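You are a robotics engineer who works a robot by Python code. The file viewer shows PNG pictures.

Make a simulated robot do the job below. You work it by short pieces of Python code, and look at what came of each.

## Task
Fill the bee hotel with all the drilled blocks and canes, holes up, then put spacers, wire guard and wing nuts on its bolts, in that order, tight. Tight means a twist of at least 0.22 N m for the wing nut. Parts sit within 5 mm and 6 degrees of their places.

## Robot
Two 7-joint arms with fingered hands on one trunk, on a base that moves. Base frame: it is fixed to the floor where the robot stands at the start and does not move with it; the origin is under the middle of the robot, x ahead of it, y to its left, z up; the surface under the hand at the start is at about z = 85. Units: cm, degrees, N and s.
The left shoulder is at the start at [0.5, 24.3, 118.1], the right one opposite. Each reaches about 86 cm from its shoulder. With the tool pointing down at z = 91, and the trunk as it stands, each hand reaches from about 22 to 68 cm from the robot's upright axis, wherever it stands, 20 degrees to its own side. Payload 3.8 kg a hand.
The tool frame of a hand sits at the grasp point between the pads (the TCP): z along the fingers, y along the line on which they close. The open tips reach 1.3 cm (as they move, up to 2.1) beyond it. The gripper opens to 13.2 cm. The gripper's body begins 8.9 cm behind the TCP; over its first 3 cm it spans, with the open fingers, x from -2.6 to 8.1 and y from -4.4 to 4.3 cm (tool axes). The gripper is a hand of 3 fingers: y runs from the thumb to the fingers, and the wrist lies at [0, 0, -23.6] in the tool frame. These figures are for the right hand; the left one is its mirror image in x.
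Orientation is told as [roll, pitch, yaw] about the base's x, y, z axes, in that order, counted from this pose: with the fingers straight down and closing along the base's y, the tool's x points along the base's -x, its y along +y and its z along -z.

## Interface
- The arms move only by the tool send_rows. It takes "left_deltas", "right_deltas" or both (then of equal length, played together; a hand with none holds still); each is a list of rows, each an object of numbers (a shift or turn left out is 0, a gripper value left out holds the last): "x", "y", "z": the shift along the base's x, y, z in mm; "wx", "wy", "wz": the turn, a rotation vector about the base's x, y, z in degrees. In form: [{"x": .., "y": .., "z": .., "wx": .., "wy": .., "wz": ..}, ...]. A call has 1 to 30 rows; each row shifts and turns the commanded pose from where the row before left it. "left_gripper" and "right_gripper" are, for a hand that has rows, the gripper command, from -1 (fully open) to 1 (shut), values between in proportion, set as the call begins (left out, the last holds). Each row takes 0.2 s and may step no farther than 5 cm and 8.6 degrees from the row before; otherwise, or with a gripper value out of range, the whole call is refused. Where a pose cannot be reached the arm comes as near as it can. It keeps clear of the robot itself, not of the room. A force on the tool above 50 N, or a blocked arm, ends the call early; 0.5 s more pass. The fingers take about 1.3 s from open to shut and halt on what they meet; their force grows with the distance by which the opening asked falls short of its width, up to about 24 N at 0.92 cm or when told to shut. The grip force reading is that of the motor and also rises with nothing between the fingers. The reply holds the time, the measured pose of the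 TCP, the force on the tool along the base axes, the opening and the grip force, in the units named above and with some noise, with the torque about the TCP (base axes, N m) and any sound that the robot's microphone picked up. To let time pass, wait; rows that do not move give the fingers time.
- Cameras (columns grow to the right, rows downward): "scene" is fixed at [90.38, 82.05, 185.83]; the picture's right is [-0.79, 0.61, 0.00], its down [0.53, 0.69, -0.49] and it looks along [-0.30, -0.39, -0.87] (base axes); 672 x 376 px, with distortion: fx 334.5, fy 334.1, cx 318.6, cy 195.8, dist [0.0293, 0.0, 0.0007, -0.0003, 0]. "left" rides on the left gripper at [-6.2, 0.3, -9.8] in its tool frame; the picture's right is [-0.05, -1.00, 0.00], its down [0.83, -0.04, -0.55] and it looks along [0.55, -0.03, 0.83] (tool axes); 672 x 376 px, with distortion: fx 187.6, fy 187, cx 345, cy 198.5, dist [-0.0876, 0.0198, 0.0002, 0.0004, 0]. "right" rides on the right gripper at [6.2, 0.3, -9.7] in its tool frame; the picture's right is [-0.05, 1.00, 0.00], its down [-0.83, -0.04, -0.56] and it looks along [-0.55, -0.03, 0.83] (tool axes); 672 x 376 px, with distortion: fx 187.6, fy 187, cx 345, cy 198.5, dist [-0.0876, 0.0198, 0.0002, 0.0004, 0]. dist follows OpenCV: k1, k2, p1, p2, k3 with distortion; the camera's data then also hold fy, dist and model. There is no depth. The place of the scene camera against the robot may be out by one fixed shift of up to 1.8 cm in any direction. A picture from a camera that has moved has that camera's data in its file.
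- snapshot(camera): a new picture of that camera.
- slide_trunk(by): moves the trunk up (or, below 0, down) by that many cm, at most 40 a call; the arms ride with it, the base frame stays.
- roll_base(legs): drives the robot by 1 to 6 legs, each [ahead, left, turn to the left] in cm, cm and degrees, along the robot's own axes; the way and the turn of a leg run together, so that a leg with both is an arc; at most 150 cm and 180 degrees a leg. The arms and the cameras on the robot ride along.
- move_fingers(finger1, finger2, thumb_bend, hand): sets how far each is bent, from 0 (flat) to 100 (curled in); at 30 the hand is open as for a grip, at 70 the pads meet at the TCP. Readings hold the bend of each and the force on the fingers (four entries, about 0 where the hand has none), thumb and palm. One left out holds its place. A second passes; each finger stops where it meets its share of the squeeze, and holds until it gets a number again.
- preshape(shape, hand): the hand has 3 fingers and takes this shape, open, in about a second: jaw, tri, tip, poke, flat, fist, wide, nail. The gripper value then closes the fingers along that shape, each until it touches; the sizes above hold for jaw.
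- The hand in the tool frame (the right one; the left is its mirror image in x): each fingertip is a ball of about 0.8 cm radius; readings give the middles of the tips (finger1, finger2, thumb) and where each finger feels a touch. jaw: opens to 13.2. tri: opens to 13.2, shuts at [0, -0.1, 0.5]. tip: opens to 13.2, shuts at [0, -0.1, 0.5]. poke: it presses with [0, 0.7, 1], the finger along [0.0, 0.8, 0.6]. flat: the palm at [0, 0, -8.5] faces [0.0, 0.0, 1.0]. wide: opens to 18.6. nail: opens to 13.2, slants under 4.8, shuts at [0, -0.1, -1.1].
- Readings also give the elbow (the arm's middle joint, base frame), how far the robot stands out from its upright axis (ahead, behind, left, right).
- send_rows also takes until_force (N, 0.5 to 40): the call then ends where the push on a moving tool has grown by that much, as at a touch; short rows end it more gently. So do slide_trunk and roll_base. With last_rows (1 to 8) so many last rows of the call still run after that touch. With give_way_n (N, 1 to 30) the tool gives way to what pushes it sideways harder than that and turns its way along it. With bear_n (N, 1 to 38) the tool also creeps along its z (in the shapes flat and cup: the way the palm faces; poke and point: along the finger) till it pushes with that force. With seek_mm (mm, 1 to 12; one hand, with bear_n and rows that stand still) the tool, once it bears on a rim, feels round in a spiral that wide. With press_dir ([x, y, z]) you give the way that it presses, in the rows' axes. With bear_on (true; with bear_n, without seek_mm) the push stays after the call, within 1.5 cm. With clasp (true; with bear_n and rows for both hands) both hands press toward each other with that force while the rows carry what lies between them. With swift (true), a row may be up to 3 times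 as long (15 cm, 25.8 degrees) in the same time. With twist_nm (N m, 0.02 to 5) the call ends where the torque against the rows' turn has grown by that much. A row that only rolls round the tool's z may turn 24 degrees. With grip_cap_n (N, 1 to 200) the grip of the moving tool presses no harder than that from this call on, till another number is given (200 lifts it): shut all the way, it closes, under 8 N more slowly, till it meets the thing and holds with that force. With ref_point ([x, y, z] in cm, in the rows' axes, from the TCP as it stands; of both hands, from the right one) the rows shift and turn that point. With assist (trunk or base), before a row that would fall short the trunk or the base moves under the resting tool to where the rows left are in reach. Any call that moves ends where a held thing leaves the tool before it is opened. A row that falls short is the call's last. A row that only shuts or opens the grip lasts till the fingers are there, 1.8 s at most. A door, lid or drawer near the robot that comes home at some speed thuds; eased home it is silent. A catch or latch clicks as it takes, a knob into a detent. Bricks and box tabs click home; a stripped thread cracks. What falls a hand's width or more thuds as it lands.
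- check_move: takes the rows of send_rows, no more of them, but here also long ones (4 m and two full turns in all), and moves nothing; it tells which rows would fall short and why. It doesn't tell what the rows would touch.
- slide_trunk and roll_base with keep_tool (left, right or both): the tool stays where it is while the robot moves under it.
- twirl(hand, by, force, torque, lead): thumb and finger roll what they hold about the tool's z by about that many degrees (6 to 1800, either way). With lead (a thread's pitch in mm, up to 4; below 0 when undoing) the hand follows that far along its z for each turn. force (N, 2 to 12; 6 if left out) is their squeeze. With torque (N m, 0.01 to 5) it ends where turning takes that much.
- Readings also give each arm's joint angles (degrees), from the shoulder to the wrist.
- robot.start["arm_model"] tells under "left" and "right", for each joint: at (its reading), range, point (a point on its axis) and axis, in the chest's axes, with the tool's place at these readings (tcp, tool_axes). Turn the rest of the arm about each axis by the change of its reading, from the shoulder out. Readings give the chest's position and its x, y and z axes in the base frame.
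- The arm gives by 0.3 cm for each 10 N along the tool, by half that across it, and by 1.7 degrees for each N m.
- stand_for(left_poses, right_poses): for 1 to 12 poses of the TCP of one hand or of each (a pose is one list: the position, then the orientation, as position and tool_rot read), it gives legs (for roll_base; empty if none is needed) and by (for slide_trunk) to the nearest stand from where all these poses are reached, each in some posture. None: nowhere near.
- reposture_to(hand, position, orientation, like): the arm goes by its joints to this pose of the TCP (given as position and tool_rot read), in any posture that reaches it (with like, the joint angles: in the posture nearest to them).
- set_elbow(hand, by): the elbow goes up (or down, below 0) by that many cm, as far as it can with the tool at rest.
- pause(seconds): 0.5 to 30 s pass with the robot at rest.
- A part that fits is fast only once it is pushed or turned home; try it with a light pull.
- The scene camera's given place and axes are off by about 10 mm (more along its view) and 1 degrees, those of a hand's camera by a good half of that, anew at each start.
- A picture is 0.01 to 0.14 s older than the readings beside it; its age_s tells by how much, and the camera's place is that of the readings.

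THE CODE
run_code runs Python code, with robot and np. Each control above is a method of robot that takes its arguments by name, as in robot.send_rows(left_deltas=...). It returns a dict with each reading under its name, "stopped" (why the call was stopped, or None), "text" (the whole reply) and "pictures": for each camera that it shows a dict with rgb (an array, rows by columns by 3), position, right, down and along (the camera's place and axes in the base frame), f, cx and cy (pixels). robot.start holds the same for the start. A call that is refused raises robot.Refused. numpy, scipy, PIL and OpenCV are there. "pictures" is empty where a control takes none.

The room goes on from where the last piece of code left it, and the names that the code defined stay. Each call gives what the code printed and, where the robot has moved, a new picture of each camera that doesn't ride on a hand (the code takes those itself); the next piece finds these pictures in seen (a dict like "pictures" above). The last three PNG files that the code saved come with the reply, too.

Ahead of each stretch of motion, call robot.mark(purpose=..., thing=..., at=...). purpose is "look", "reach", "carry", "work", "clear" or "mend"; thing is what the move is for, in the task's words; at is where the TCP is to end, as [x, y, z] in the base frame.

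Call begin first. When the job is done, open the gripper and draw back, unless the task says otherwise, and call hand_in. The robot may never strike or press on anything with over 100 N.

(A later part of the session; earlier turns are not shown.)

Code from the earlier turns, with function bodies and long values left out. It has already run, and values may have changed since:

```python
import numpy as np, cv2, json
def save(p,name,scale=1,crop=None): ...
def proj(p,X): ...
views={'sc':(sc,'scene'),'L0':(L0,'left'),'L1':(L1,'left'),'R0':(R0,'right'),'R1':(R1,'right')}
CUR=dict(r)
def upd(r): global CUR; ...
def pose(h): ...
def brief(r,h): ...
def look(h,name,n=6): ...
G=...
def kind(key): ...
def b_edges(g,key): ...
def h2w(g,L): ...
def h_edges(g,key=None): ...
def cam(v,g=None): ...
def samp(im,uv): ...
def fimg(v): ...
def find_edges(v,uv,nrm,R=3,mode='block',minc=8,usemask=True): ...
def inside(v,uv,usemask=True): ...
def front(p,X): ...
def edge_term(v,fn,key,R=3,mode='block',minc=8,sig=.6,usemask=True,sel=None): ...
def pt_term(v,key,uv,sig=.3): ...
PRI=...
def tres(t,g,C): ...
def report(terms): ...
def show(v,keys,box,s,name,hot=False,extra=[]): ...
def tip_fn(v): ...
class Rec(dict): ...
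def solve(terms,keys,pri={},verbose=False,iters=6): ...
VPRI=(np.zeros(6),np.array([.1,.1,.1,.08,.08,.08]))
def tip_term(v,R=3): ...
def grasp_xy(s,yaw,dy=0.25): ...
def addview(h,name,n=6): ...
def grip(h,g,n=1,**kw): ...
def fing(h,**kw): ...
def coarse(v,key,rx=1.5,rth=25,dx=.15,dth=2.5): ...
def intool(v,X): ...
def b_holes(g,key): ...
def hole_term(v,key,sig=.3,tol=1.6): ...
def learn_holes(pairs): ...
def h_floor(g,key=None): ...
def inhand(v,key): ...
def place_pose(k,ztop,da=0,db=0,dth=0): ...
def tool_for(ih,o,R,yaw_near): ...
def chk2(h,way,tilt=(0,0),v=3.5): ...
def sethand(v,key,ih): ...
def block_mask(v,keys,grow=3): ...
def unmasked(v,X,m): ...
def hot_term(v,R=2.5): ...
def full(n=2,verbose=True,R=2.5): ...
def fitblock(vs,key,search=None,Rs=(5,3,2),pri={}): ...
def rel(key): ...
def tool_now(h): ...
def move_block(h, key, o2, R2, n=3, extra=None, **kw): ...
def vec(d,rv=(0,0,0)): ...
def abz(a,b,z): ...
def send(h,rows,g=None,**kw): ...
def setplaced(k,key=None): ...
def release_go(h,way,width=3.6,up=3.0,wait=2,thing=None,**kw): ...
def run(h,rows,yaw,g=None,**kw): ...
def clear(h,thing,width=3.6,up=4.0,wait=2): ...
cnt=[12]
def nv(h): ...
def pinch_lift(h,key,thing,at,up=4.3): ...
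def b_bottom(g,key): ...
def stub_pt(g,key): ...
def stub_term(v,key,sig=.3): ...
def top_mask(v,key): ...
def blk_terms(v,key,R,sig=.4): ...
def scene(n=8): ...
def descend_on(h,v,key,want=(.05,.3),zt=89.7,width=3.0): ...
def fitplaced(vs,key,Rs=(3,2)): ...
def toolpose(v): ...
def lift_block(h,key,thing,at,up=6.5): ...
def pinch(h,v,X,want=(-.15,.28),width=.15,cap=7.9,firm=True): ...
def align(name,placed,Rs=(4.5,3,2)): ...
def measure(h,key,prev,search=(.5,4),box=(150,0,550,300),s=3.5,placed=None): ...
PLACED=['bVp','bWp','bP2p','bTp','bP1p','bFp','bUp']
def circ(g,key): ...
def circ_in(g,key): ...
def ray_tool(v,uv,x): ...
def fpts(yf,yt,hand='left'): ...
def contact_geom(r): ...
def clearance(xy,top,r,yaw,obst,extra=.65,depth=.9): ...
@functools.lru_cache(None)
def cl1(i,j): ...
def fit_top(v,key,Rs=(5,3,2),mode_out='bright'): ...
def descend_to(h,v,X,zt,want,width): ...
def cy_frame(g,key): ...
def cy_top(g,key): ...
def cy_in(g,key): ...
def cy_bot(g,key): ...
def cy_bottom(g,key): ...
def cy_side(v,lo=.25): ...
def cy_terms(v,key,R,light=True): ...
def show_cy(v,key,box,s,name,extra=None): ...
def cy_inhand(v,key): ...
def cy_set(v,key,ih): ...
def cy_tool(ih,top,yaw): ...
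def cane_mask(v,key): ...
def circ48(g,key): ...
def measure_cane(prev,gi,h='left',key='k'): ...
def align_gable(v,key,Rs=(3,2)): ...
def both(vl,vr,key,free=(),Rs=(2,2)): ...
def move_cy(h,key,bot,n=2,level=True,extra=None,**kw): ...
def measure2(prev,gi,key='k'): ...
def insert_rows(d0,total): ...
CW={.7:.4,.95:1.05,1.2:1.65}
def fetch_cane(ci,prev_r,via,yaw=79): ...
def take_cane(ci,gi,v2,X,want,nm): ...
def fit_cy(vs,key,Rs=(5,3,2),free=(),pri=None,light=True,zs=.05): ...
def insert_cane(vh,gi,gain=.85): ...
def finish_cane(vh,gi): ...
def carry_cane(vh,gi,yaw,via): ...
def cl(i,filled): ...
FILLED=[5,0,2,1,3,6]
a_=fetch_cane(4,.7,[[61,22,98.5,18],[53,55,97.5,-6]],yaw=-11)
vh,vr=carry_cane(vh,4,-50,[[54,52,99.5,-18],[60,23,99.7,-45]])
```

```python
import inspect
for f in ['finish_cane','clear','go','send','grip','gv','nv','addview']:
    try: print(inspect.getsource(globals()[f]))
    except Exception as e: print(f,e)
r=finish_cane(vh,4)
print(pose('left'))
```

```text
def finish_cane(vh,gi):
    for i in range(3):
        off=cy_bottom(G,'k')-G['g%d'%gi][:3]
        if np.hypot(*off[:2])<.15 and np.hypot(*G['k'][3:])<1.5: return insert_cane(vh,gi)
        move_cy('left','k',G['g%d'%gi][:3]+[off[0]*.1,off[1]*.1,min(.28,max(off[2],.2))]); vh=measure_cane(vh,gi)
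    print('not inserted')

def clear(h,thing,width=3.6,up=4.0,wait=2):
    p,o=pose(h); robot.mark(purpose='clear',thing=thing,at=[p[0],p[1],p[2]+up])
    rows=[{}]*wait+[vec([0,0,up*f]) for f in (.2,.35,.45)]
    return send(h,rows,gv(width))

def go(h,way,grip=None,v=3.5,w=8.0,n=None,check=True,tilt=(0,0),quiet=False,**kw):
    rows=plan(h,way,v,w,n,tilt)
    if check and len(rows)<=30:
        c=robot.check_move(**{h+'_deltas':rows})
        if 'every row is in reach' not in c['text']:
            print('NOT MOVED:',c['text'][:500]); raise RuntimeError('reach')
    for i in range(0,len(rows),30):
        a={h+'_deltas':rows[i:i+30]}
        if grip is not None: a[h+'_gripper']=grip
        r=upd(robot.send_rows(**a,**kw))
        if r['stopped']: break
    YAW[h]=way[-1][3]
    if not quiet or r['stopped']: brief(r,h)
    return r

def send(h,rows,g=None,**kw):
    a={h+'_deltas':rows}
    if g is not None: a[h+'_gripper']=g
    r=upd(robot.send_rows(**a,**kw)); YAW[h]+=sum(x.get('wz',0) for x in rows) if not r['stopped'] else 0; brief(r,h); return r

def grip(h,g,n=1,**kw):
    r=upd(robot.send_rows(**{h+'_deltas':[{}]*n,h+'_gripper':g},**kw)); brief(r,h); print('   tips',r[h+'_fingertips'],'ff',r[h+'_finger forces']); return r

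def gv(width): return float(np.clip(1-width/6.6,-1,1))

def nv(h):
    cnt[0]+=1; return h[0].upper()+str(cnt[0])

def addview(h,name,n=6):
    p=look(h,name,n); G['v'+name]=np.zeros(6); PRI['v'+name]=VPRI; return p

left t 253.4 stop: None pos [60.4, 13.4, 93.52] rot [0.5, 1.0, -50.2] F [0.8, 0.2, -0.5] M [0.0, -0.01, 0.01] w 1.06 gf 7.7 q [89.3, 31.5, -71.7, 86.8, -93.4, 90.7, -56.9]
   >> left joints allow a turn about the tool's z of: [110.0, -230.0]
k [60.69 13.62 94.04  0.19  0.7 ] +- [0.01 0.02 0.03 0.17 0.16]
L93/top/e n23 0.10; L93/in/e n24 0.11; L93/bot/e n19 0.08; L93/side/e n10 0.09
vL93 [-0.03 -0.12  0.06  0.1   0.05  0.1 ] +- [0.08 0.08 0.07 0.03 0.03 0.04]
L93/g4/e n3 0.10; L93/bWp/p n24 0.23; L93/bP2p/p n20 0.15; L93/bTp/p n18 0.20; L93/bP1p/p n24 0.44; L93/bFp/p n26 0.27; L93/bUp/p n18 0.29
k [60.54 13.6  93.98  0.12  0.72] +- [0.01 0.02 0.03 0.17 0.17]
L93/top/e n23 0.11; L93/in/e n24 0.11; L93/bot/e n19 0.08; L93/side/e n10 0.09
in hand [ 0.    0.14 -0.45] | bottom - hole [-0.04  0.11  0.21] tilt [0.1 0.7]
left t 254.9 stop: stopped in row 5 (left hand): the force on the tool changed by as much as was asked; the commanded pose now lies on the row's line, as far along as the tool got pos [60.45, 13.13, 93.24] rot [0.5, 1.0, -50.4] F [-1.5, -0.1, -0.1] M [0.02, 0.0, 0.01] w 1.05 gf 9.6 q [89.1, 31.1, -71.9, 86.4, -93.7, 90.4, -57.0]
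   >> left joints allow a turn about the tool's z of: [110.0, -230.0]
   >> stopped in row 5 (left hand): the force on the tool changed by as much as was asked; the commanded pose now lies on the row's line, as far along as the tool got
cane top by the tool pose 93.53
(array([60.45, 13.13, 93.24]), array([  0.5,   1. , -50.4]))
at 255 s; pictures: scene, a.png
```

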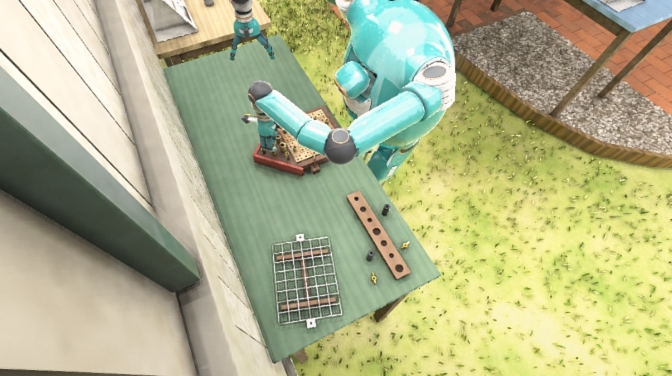

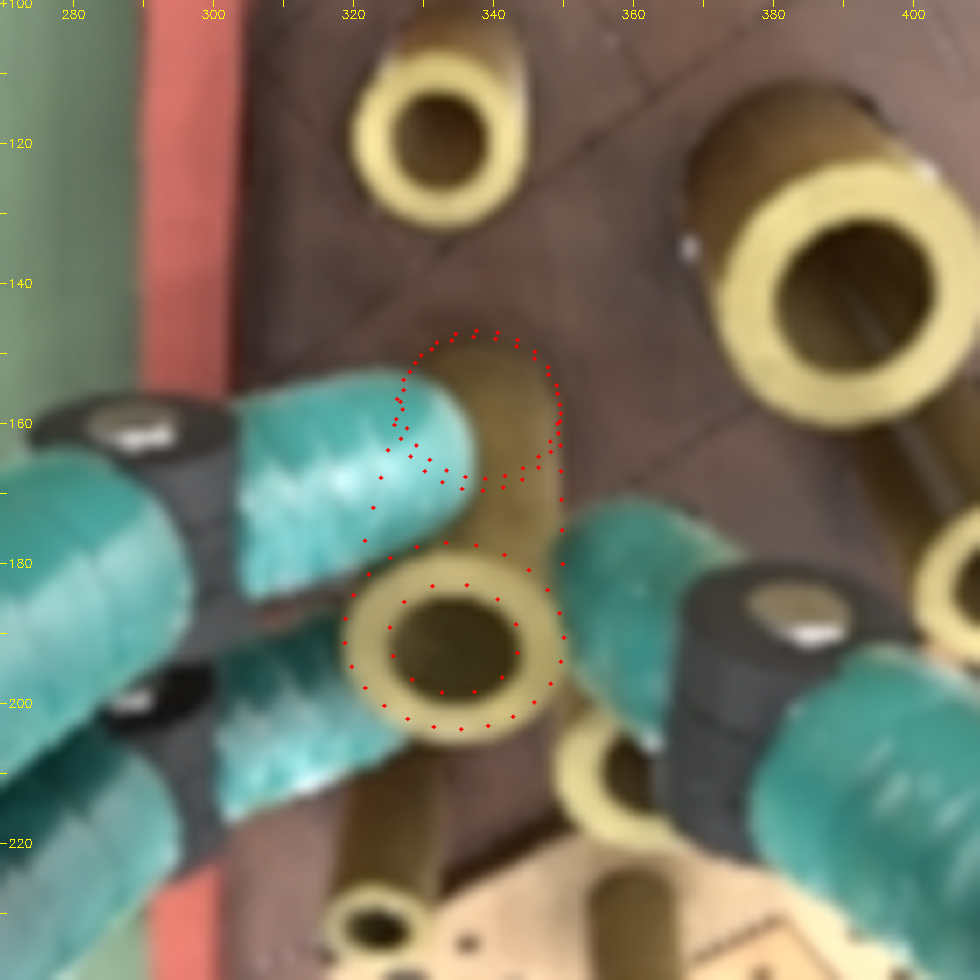

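```python
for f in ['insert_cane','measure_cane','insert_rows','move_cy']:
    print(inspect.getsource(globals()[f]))
vh=measure_cane(vh,4)
r=upd(robot.pause(seconds=0.5)); brief(r,'left'); print(r['left_finger forces'])
```

```text
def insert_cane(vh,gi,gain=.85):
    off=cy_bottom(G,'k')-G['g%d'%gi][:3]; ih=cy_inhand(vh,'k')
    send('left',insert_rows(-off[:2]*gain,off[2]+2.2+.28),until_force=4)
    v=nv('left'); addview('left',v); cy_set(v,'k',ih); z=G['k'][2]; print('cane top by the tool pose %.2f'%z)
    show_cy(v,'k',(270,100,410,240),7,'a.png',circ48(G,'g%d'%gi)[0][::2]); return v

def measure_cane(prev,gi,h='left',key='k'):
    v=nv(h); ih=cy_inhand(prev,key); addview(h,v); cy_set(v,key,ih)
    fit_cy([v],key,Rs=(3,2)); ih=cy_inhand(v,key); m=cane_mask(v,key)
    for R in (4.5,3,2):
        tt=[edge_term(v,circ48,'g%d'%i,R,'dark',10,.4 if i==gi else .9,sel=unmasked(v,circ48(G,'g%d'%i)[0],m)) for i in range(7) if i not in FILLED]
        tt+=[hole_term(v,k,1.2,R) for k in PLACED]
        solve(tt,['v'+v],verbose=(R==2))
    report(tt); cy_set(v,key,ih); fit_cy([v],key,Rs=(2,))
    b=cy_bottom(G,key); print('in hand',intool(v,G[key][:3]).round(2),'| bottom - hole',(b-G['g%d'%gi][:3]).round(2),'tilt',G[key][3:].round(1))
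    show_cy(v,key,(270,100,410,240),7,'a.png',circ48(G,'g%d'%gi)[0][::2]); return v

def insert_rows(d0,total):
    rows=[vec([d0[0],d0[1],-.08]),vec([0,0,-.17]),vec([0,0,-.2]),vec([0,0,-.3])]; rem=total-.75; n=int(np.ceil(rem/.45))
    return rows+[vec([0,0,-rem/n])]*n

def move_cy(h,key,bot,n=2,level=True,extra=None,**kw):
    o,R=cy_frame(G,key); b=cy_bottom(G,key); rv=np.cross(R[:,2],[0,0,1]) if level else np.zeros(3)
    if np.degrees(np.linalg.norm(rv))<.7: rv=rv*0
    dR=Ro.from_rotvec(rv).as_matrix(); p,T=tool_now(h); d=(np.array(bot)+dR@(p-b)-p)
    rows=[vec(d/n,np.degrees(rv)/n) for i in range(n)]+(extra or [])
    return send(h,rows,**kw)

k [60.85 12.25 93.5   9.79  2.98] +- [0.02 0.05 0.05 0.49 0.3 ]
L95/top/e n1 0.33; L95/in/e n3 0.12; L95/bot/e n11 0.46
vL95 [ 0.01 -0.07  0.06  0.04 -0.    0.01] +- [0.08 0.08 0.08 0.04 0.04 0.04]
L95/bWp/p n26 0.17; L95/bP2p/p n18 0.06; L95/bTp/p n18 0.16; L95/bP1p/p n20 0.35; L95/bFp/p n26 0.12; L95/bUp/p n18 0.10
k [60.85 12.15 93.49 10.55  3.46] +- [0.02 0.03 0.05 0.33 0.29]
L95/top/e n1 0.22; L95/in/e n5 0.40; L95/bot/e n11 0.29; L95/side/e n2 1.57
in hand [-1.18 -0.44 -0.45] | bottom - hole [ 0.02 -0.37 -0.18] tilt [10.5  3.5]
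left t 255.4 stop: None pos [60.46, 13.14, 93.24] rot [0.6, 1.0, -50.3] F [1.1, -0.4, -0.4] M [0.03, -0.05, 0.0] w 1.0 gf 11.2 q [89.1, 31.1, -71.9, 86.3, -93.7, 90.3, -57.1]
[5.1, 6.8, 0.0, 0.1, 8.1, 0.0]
at 255 s; pictures: scene, a.png
```

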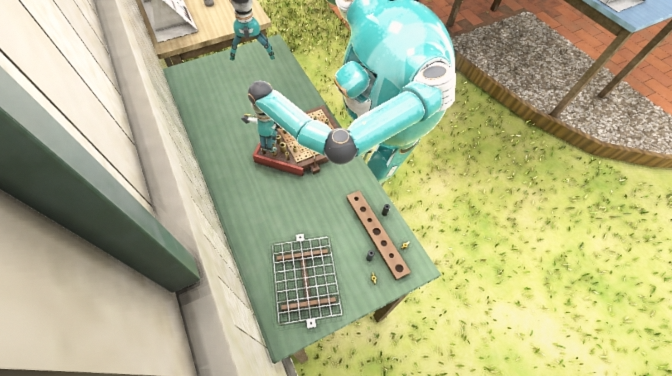

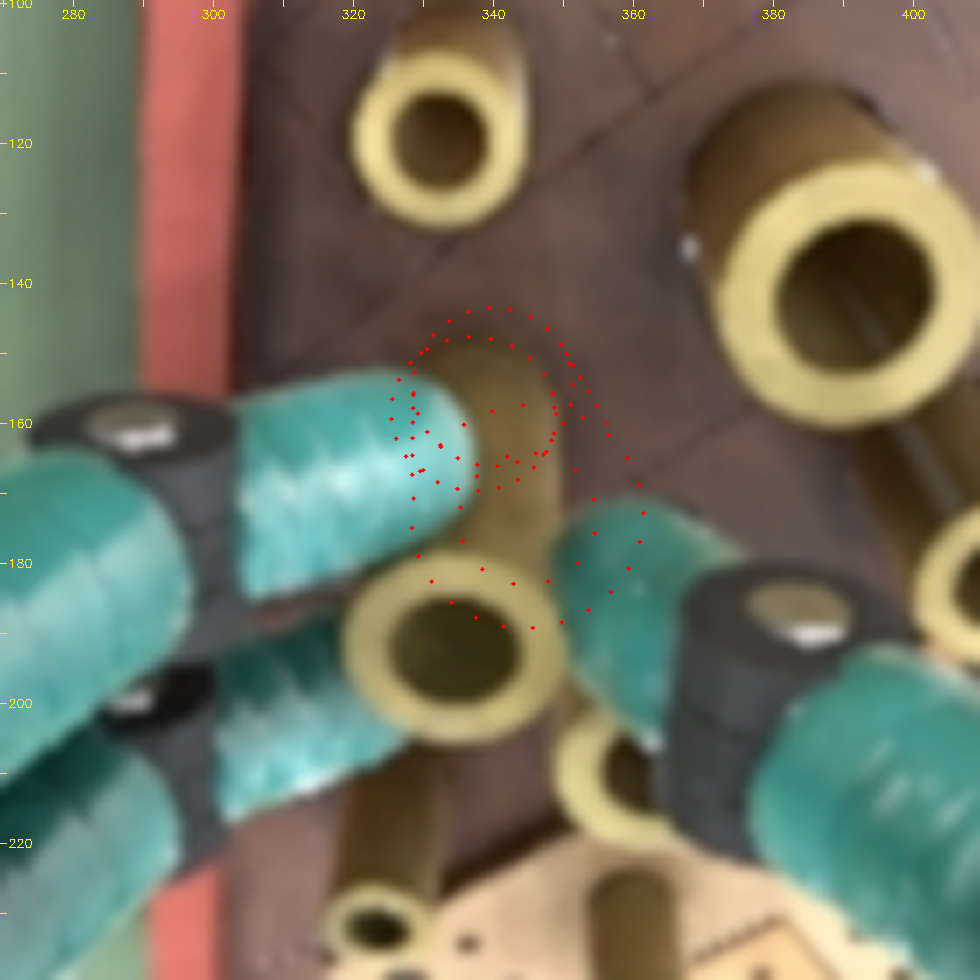

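```python
ih93=None
G['k']=np.array([60.54,13.6,93.98,.12,.72]); ih=cy_inhand('L93','k'); cy_set(vh,'k',ih); fit_cy([vh],'k',Rs=(3,2)); ih=cy_inhand(vh,'k')
print(cy_bottom(G,'k')-G['g4'][:3])
robot.mark(purpose='carry',thing='cane',at=[60.45,13.15,91.3])
r=send('left',[vec([0,0,-.2]),vec([0,0,-.3])]+[vec([0,0,-.42])]*4,until_force=5)
v=nv('left'); addview('left',v); cy_set(v,'k',ih); print('top',G['k'][2]); show_cy(v,'k',(270,100,410,240),7,'a.png',circ48(G,'g4')[0][::2])
```

```text
k [60.46 13.5  93.56  1.01  1.5 ] +- [0.01 0.02 0.03 0.18 0.18]
L95/top/e n23 0.16; L95/in/e n24 0.09; L95/bot/e n15 0.19; L95/side/e n8 0.04
[-0.18515472  0.09629805 -0.20759365]
left t 256.6 stop: stopped in row 3 (left hand): the force on the tool changed by as much as was asked; the commanded pose now lies on the row's line, as far along as the tool got pos [60.56, 13.28, 93.2] rot [0.6, 1.0, -50.3] F [0.2, -0.5, 0.0] M [-0.03, 0.0, 0.0] w 1.03 gf 10.7 q [89.0, 31.1, -72.0, 86.3, -93.8, 90.2, -57.0]
   >> left joints allow a turn about the tool's z of: [110.0, -230.0]
   >> stopped in row 3 (left hand): the force on the tool changed by as much as was asked; the commanded pose now lies on the row's line, as far along as the tool got
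top 93.48408693976245
at 257 s; pictures: scene, a.png
```

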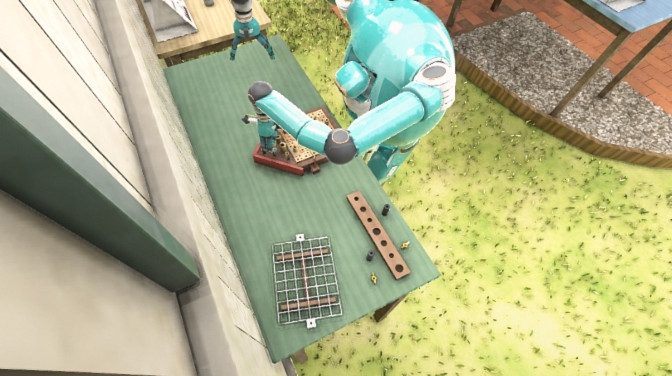

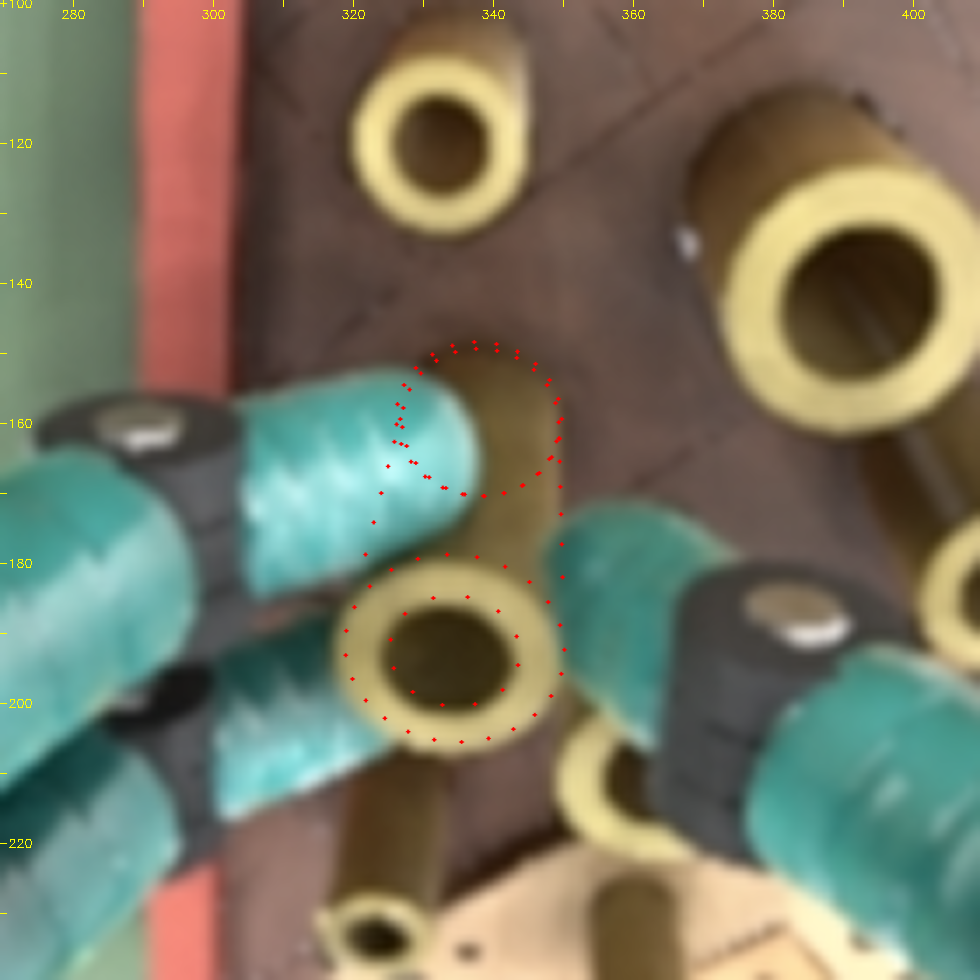

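```python
print(r['text'][:1500])
for i in range(7): print(i,G['g%d'%i].round(2))
print(r['left_fingertips'])
from PIL import Image
def enh(v,box,s,name,lo=None,hi=None,gamma=1):
    im=views[v]['rgb'][box[1]:box[3],box[0]:box[2]].astype(float)
    lo=np.percentile(im,1) if lo is None else lo; hi=np.percentile(im,70) if hi is None else hi
    im=(np.clip((im-lo)/(hi-lo),0,1)**gamma*255).astype(np.uint8)
    Image.fromarray(im).resize((im.shape[1]*s,im.shape[0]*s),Image.BICUBIC).save(name)
enh(v,(310,130,370,190),14,'b.png',30,130)
enh('L93',(310,130,370,190),14,'c.png',30,130)
enh('L91',(310,130,370,190),14,'a.png',30,130)
```

```text
clock: 256.6
left_position: [60.56, 13.28, 93.2]
left_tool_rot: [0.6, 1.0, -50.3]
left_force: [0.2, -0.5, 0.0]
left_moment: [-0.03, 0.0, 0.0]
left_width: 1.03
left_gripper_force: 10.7
left_shape: tip
left_bend: [70.0, 67.0, 67.0]
left_finger forces: [5.7, 7.7, 0.1, 0.0, 8.3, 0.0]
left_fingertips: [[-1.16, 0.86, 0.55], [1.21, 1.26, 0.52], [-0.08, -1.29, 0.3]]
left_touch: [[-0.75, 0.63, 0.51], [0.81, 0.92, 0.53], [0.1, -0.68, 0.45]]
left_joint angles: [89.0, 31.1, -72.0, 86.3, -93.8, 90.2, -57.0]
left_elbow: [54.35, 41.73, 117.52]
right_position: [46.27, -20.69, 102.05]
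right_tool_rot: [-0.3, -0.3, 59.8]
right_force: [0.0, -0.1, 0.0]
right_moment: [0.0, -0.02, -0.01]
right_width: 13.2
right_gripper_force: 0.0
right_shape: tip
right_bend: [30.0, 30.0, 27.0]
right_finger forces: [0.1, 0.0, 0.0, 0.0, 0.1, 0.1]
right_fingertips: [[1.24, 7.43, 0.5], [-1.25, 7.42, 0.51], [0.03, -7.56, 0.43]]
right_joint angles: [69.8, 90.3, -52.5, 116.2, 100.4, -91.3, -116.1]
right_elbow: [19.88, -34.78, 124.03]
left joints allow a turn about the tool's z of: [110.0, -230.0]
trunk travel left (down, up): [-48.0, 0.1]
robot x, y, heading: [14.96, 20.37, -10.6]
stands out: [53.7, 28.0, 34.3, 60.5]
chest position: [13.48, 20.58, 118.16]
chest axes: [[0.9752, -0.1805, -0.1277], [0.182, 0.9833, 0.0], [0.1255, -0.0232, 0.9918]]
stopped in row 3 (left hand): the force on the tool changed by as much as was asked; the commanded pose now lies on the row's line, as far along as the tool got
0 [57.73 18.19 88.39  0.72]
1 [56.95 14.08 88.4   1.23]
2 [56.17  9.94 88.39  0.99]
3 [55.39  5.83 88.39  0.72]
4 [60.51 13.5  88.39  0.99]
5 [59.68  9.18 88.4   1.24]
6 [63.27 10.74 88.36  0.74]
[[-1.16, 0.86, 0.55], [1.21, 1.26, 0.52], [-0.08, -1.29, 0.3]]
Traceback (most recent call last):
  File "code100", line 10, in <module>
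    enh(v,(310,130,370,190),14,'b.png',30,130)
    ~~~^^^^^^^^^^^^^^^^^^^^^^^^^^^^^^^^^^^^^^^
  File "code100", line 6, in enh
    im=views[v]['rgb'][box[1]:box[3],box[0]:box[2]].astype(float)
       ~~~~~~~~^^^^^^^
TypeError: tuple indices must be integers or slices, not str
at 257 s; pictures: none, as the robot has not moved
```

```python
print([type(x) for x in views[v]])
def vimg(v):
    x=views[v]
    for e in x:
        if isinstance(e,dict) and 'rgb' in e: return e['rgb']
def enh(v,box,s,name,lo=None,hi=None,gamma=1):
    im=vimg(v)[box[1]:box[3],box[0]:box[2]].astype(float)
    lo=np.percentile(im,1) if lo is None else lo; hi=np.percentile(im,70) if hi is None else hi
    im=(np.clip((im-lo)/(hi-lo),0,1)**gamma*255).astype(np.uint8)
    Image.fromarray(im).resize((im.shape[1]*s,im.shape[0]*s),Image.BICUBIC).save(name)
enh(v,(310,130,370,190),14,'b.png',30,130)
enh('L93',(310,130,370,190),14,'c.png',30,130)
enh('L91',(310,130,370,190),14,'a.png',30,130)
```

```text
[<class 'dict'>, <class 'str'>]
at 257 s; pictures: b.png, c.png, a.png
```

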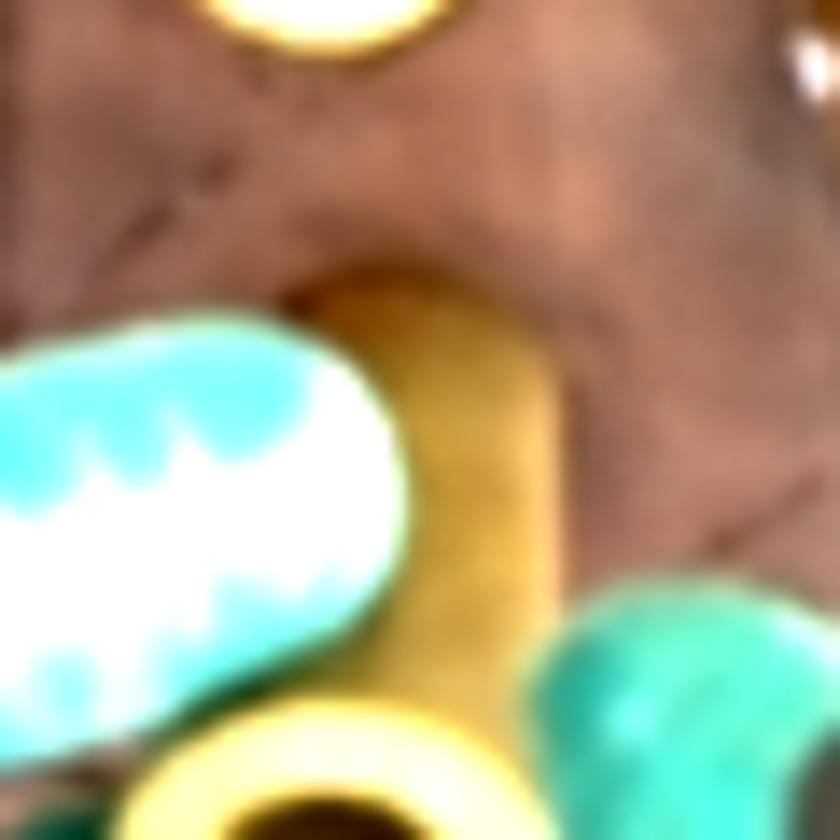

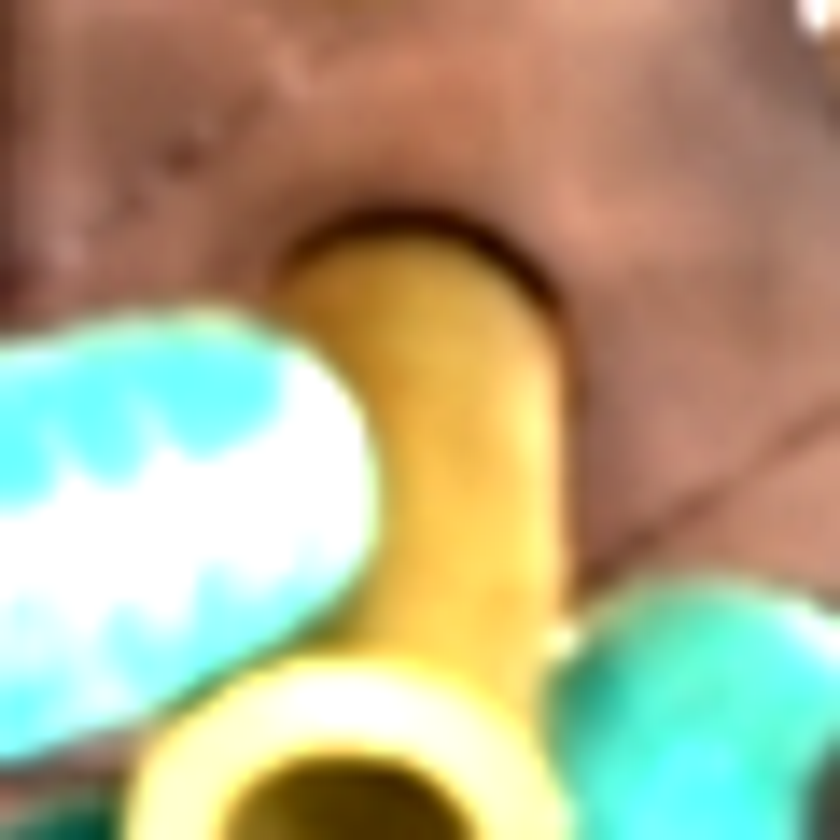

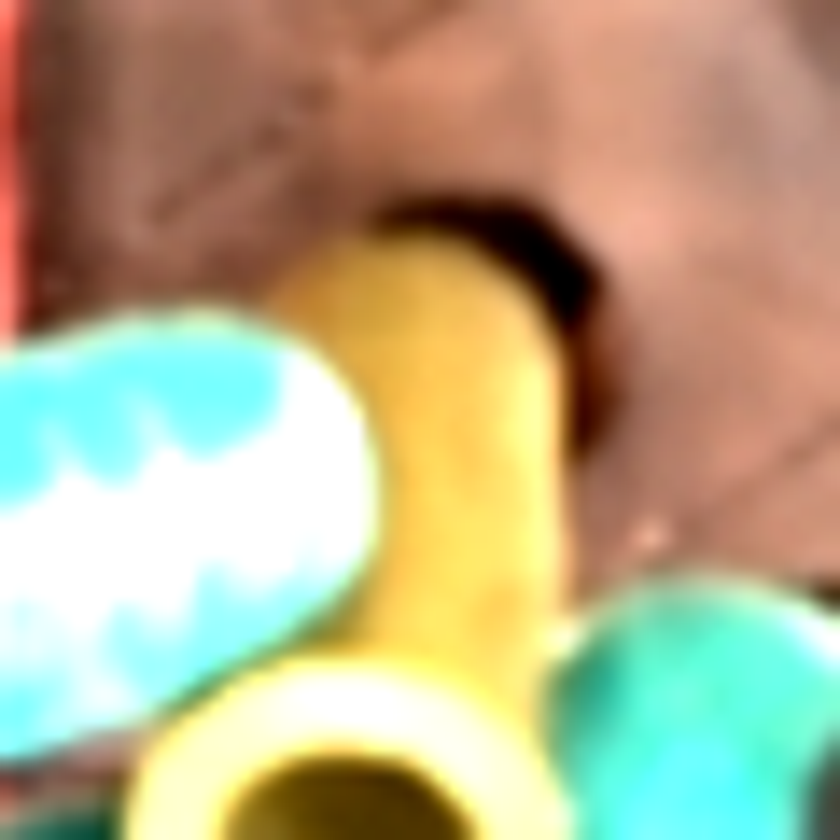

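```python
fit_cy([v],'k',Rs=(3,2,2))
ih=cy_inhand(v,'k')
for R in (3,2):
    tt=[hole_term(v,k,1.2,R) for k in PLACED]; solve(tt,['v'+v],verbose=(R==2))
cy_set(v,'k',ih); fit_cy([v],'k',Rs=(2,))
print('in hand',intool(v,G['k'][:3]).round(2),'bottom-hole',(cy_bottom(G,'k')-G['g4'][:3]).round(2),'tilt',G['k'][3:].round(1))
show_cy(v,'k',(300,130,380,215),12,'a.png',circ48(G,'g4')[0][::2])
p=look('right',nv('right')); vr='R%d'%cnt[0]; G['v'+vr]=np.zeros(6); PRI['v'+vr]=VPRI
u=proj(cam(vr),np.array([G['g4'][:3]]))[0]; print(u)
show_cy(vr,'k',(int(u[0])-50,int(u[1])-50,int(u[0])+50,int(u[1])+50),9,'b.png',circ48(G,'g4')[0][::2])
```

```text
k [60.56 13.58 93.6  -0.98  0.49] +- [0.01 0.02 0.03 0.18 0.17]
k [60.56 13.58 93.6  -0.99  0.49] +- [0.01 0.02 0.03 0.18 0.17]
L96/top/e n23 0.36; L96/in/e n24 0.11; L96/bot/e n18 0.14; L96/side/e n8 0.19
vL96 [-0.01 -0.03  0.04  0.04 -0.01  0.06] +- [0.08 0.08 0.08 0.04 0.04 0.04]
k [60.51 13.57 93.55 -1.    0.49] +- [0.01 0.02 0.03 0.18 0.17]
L96/top/e n23 0.36; L96/in/e n24 0.11; L96/bot/e n18 0.13; L96/side/e n8 0.19
in hand [ 0.13  0.19 -0.61] bottom-hole [-0.04 -0.03 -0.22] tilt [-1.   0.5]
[375.8300449  291.46001297]
at 257 s; pictures: a.png, b.png
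```

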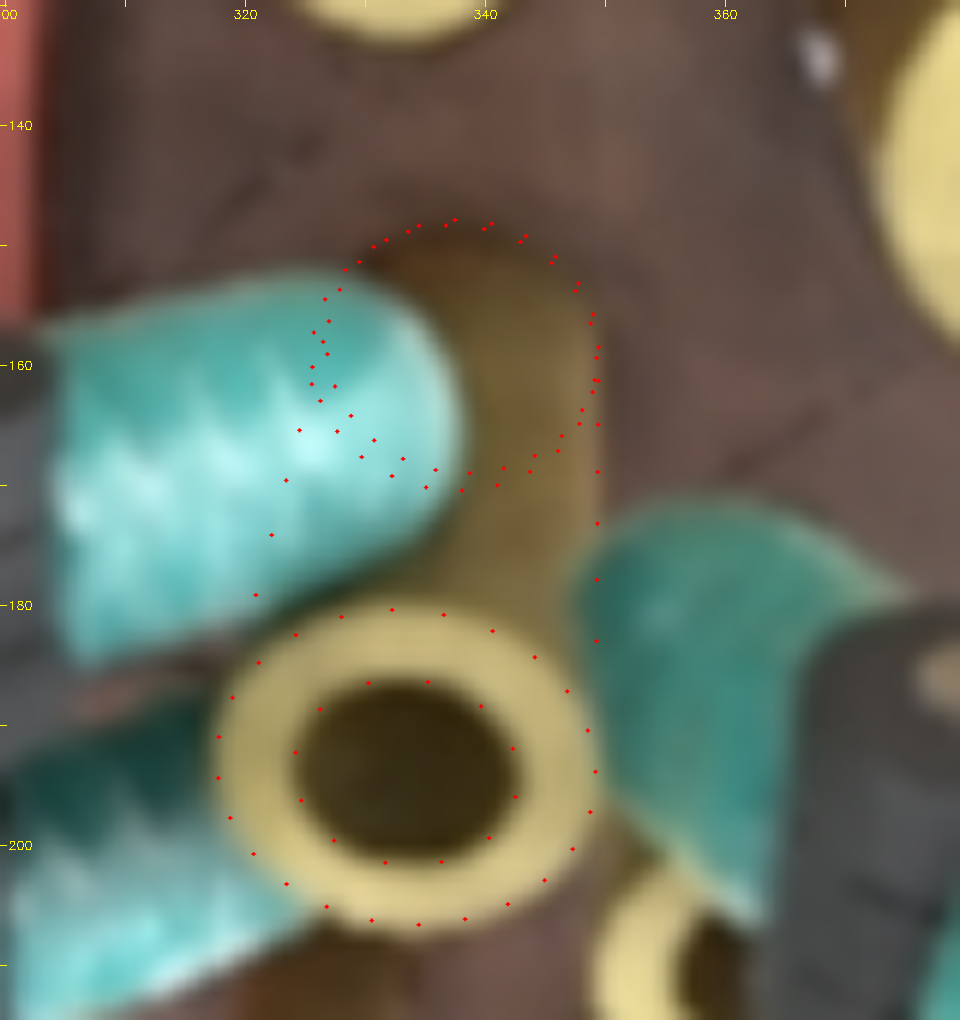

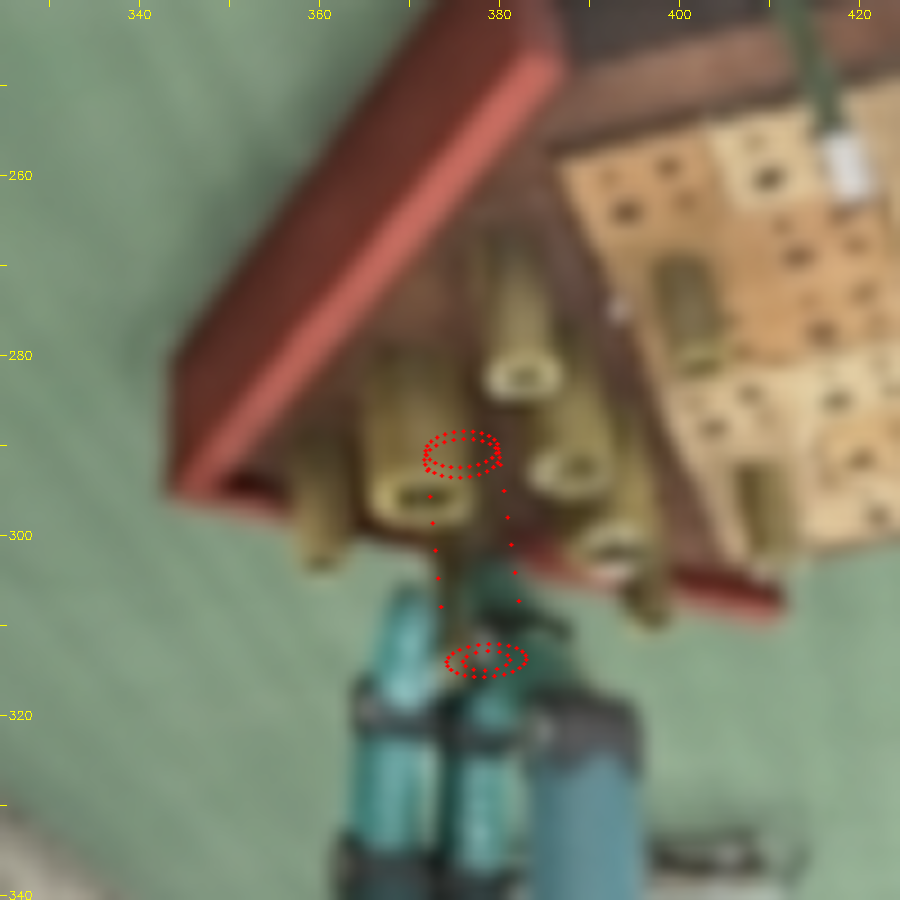

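```python
robot.mark(purpose='work',thing='cane',at=[60.5,13.2,91.2])
r=send('left',[{}]*3,bear_n=5,seek_mm=2)
print(r['text'][-500:])
ih=cy_inhand(v,'k'); v=nv('left'); addview('left',v); cy_set(v,'k',ih); print('top',G['k'][2]); show_cy(v,'k',(270,100,410,240),7,'a.png',circ48(G,'g4')[0][::2])
```

```text
left t 275.6 stop: None pos [60.35, 13.2, 90.92] rot [0.7, 1.1, -50.4] F [-0.1, 0.3, -0.4] M [-0.01, 0.01, 0.0] w 0.93 gf 11.1 q [87.5, 30.4, -73.4, 86.0, -95.3, 88.4, -57.0]
   >> left joints allow a turn about the tool's z of: [110.0, -230.0]
   >> the left tool went since the first touch: [-0.07, 0.01, 0.08]
03, -7.56, 0.43]]
right_joint angles: [69.8, 90.3, -52.5, 116.2, 100.4, -91.2, -116.1]
right_elbow: [19.88, -34.78, 124.03]
left joints allow a turn about the tool's z of: [110.0, -230.0]
the left tool went since the first touch: [-0.07, 0.01, 0.08]
trunk travel left (down, up): [-48.0, 0.1]
robot x, y, heading: [14.96, 20.37, -10.6]
stands out: [53.6, 28.0, 34.3, 60.5]
chest position: [13.5, 20.57, 118.16]
chest axes: [[0.9752, -0.1805, -0.1279], [0.182, 0.9833, 0.0], [0.1258, -0.0233, 0.9918]]
top 91.41940100490362
at 276 s; pictures: scene, a.png
```

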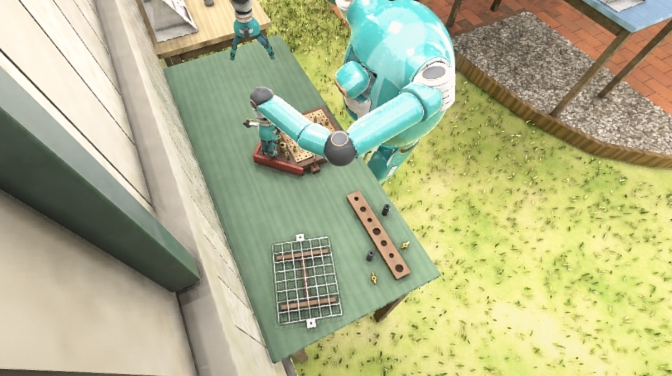

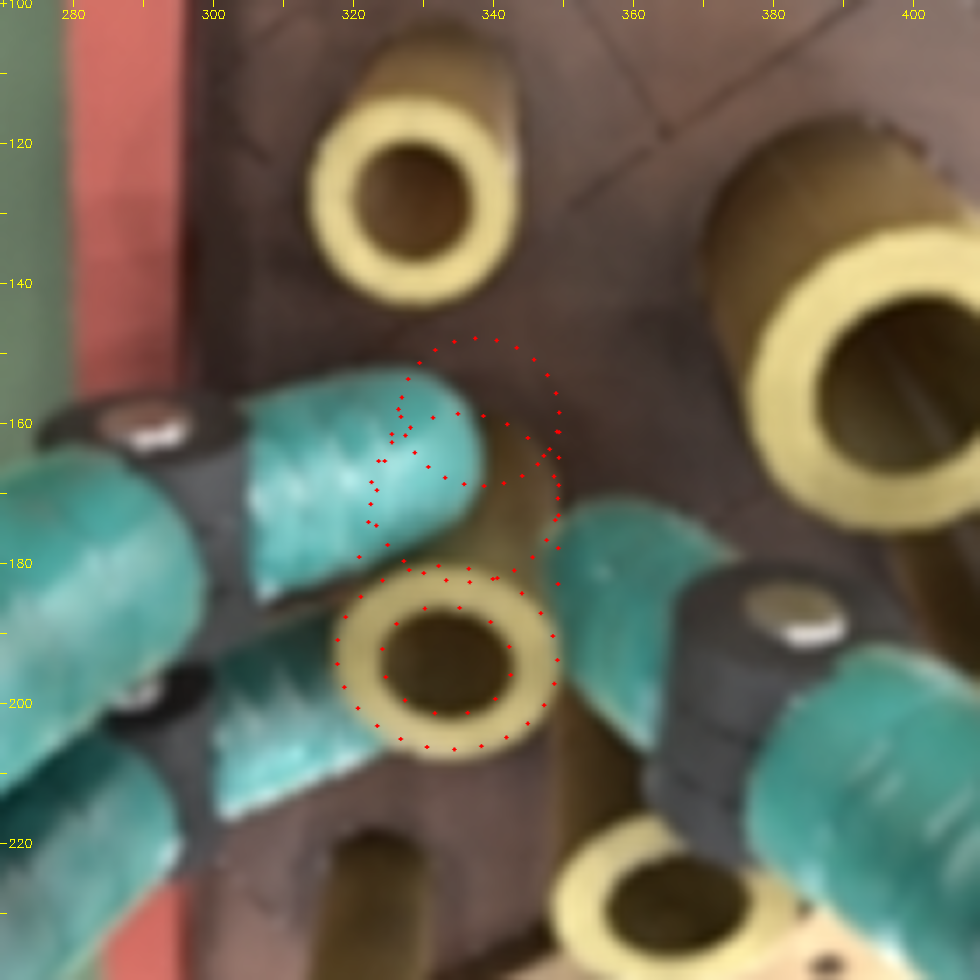

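```python
FILLED.append(4)
r=clear('left','cane',width=CW[.95]+1.3,up=4)
v=nv('left'); addview('left',v); print(v); save(views[v][0],'a.png',2)
```

```text
left t 277.8 stop: None pos [60.43, 13.22, 95.1] rot [0.4, 1.0, -50.4] F [-0.3, -0.6, 0.7] M [-0.01, -0.03, -0.01] w 2.36 gf 0.0 q [90.7, 31.7, -71.2, 86.9, -92.1, 91.6, -56.7]
   >> left joints allow a turn about the tool's z of: [110.0, -230.0]
L99
at 278 s; pictures: scene, a.png
```

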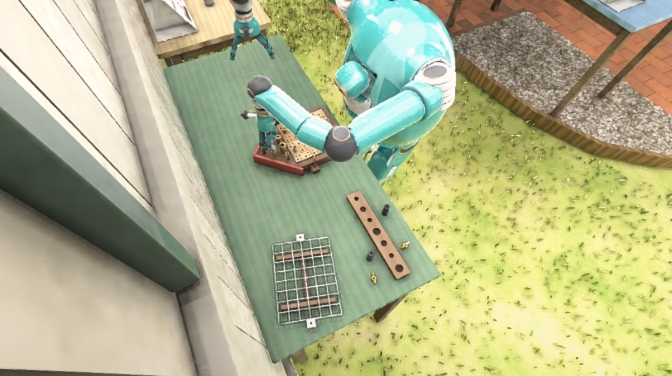

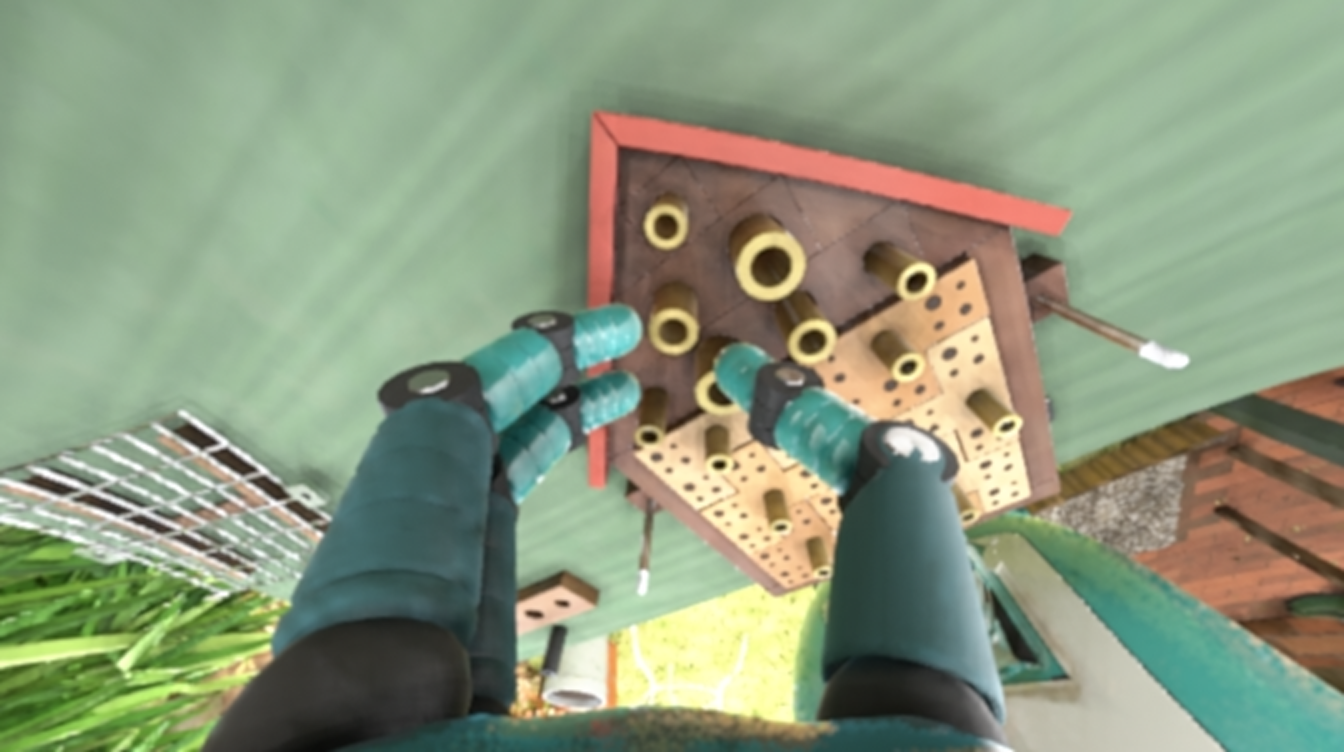

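```python
from PIL import ImageDraw
def montage(vs,X,name,half=24,s=5,cols=8,pts=None):
    tiles=[]
    for v in vs:
        p=cam(v)
        if not front(p,np.array([X])).all(): continue
        u=proj(p,np.array([X]))[0]
        if not(half<u[0]<672-half and half<u[1]<376-half): continue
        x0,y0=int(u[0])-half,int(u[1])-half
        im=Image.fromarray(views[v][0]['rgb'][y0:y0+2*half,x0:x0+2*half]).resize((2*half*s,2*half*s),Image.BICUBIC); d=ImageDraw.Draw(im)
        for q in proj(p,np.array(pts if pts is not None else [X])):
            a,b=(q[0]-x0+.5)*s,(q[1]-y0+.5)*s; d.ellipse([a-1.3,b-1.3,a+1.3,b+1.3],fill='red')
        d.text((2,2),'%s %.0f'%(v,np.linalg.norm(p['position']-X)),fill='yellow'); tiles.append(im)
    n=len(tiles); W=2*half*s; M=Image.new('RGB',(W*min(cols,n),W*((n+cols-1)//cols)))
    for i,t in enumerate(tiles): M.paste(t,(W*(i%cols),W*(i//cols)))
    M.save(name); return n
hv=[k for k in views if k[0] in 'LR']
near=lambda X,d:[v for v in hv if np.linalg.norm(cam(v)['position']-X)<d]
print(montage(near(G['pbL'],22),G['pbL'],'a.png',20,4,9),montage(near(G['pbR'],25),G['pbR'],'b.png',20,4,9))
```

```text
14 27
at 278 s; pictures: a.png, b.png
```

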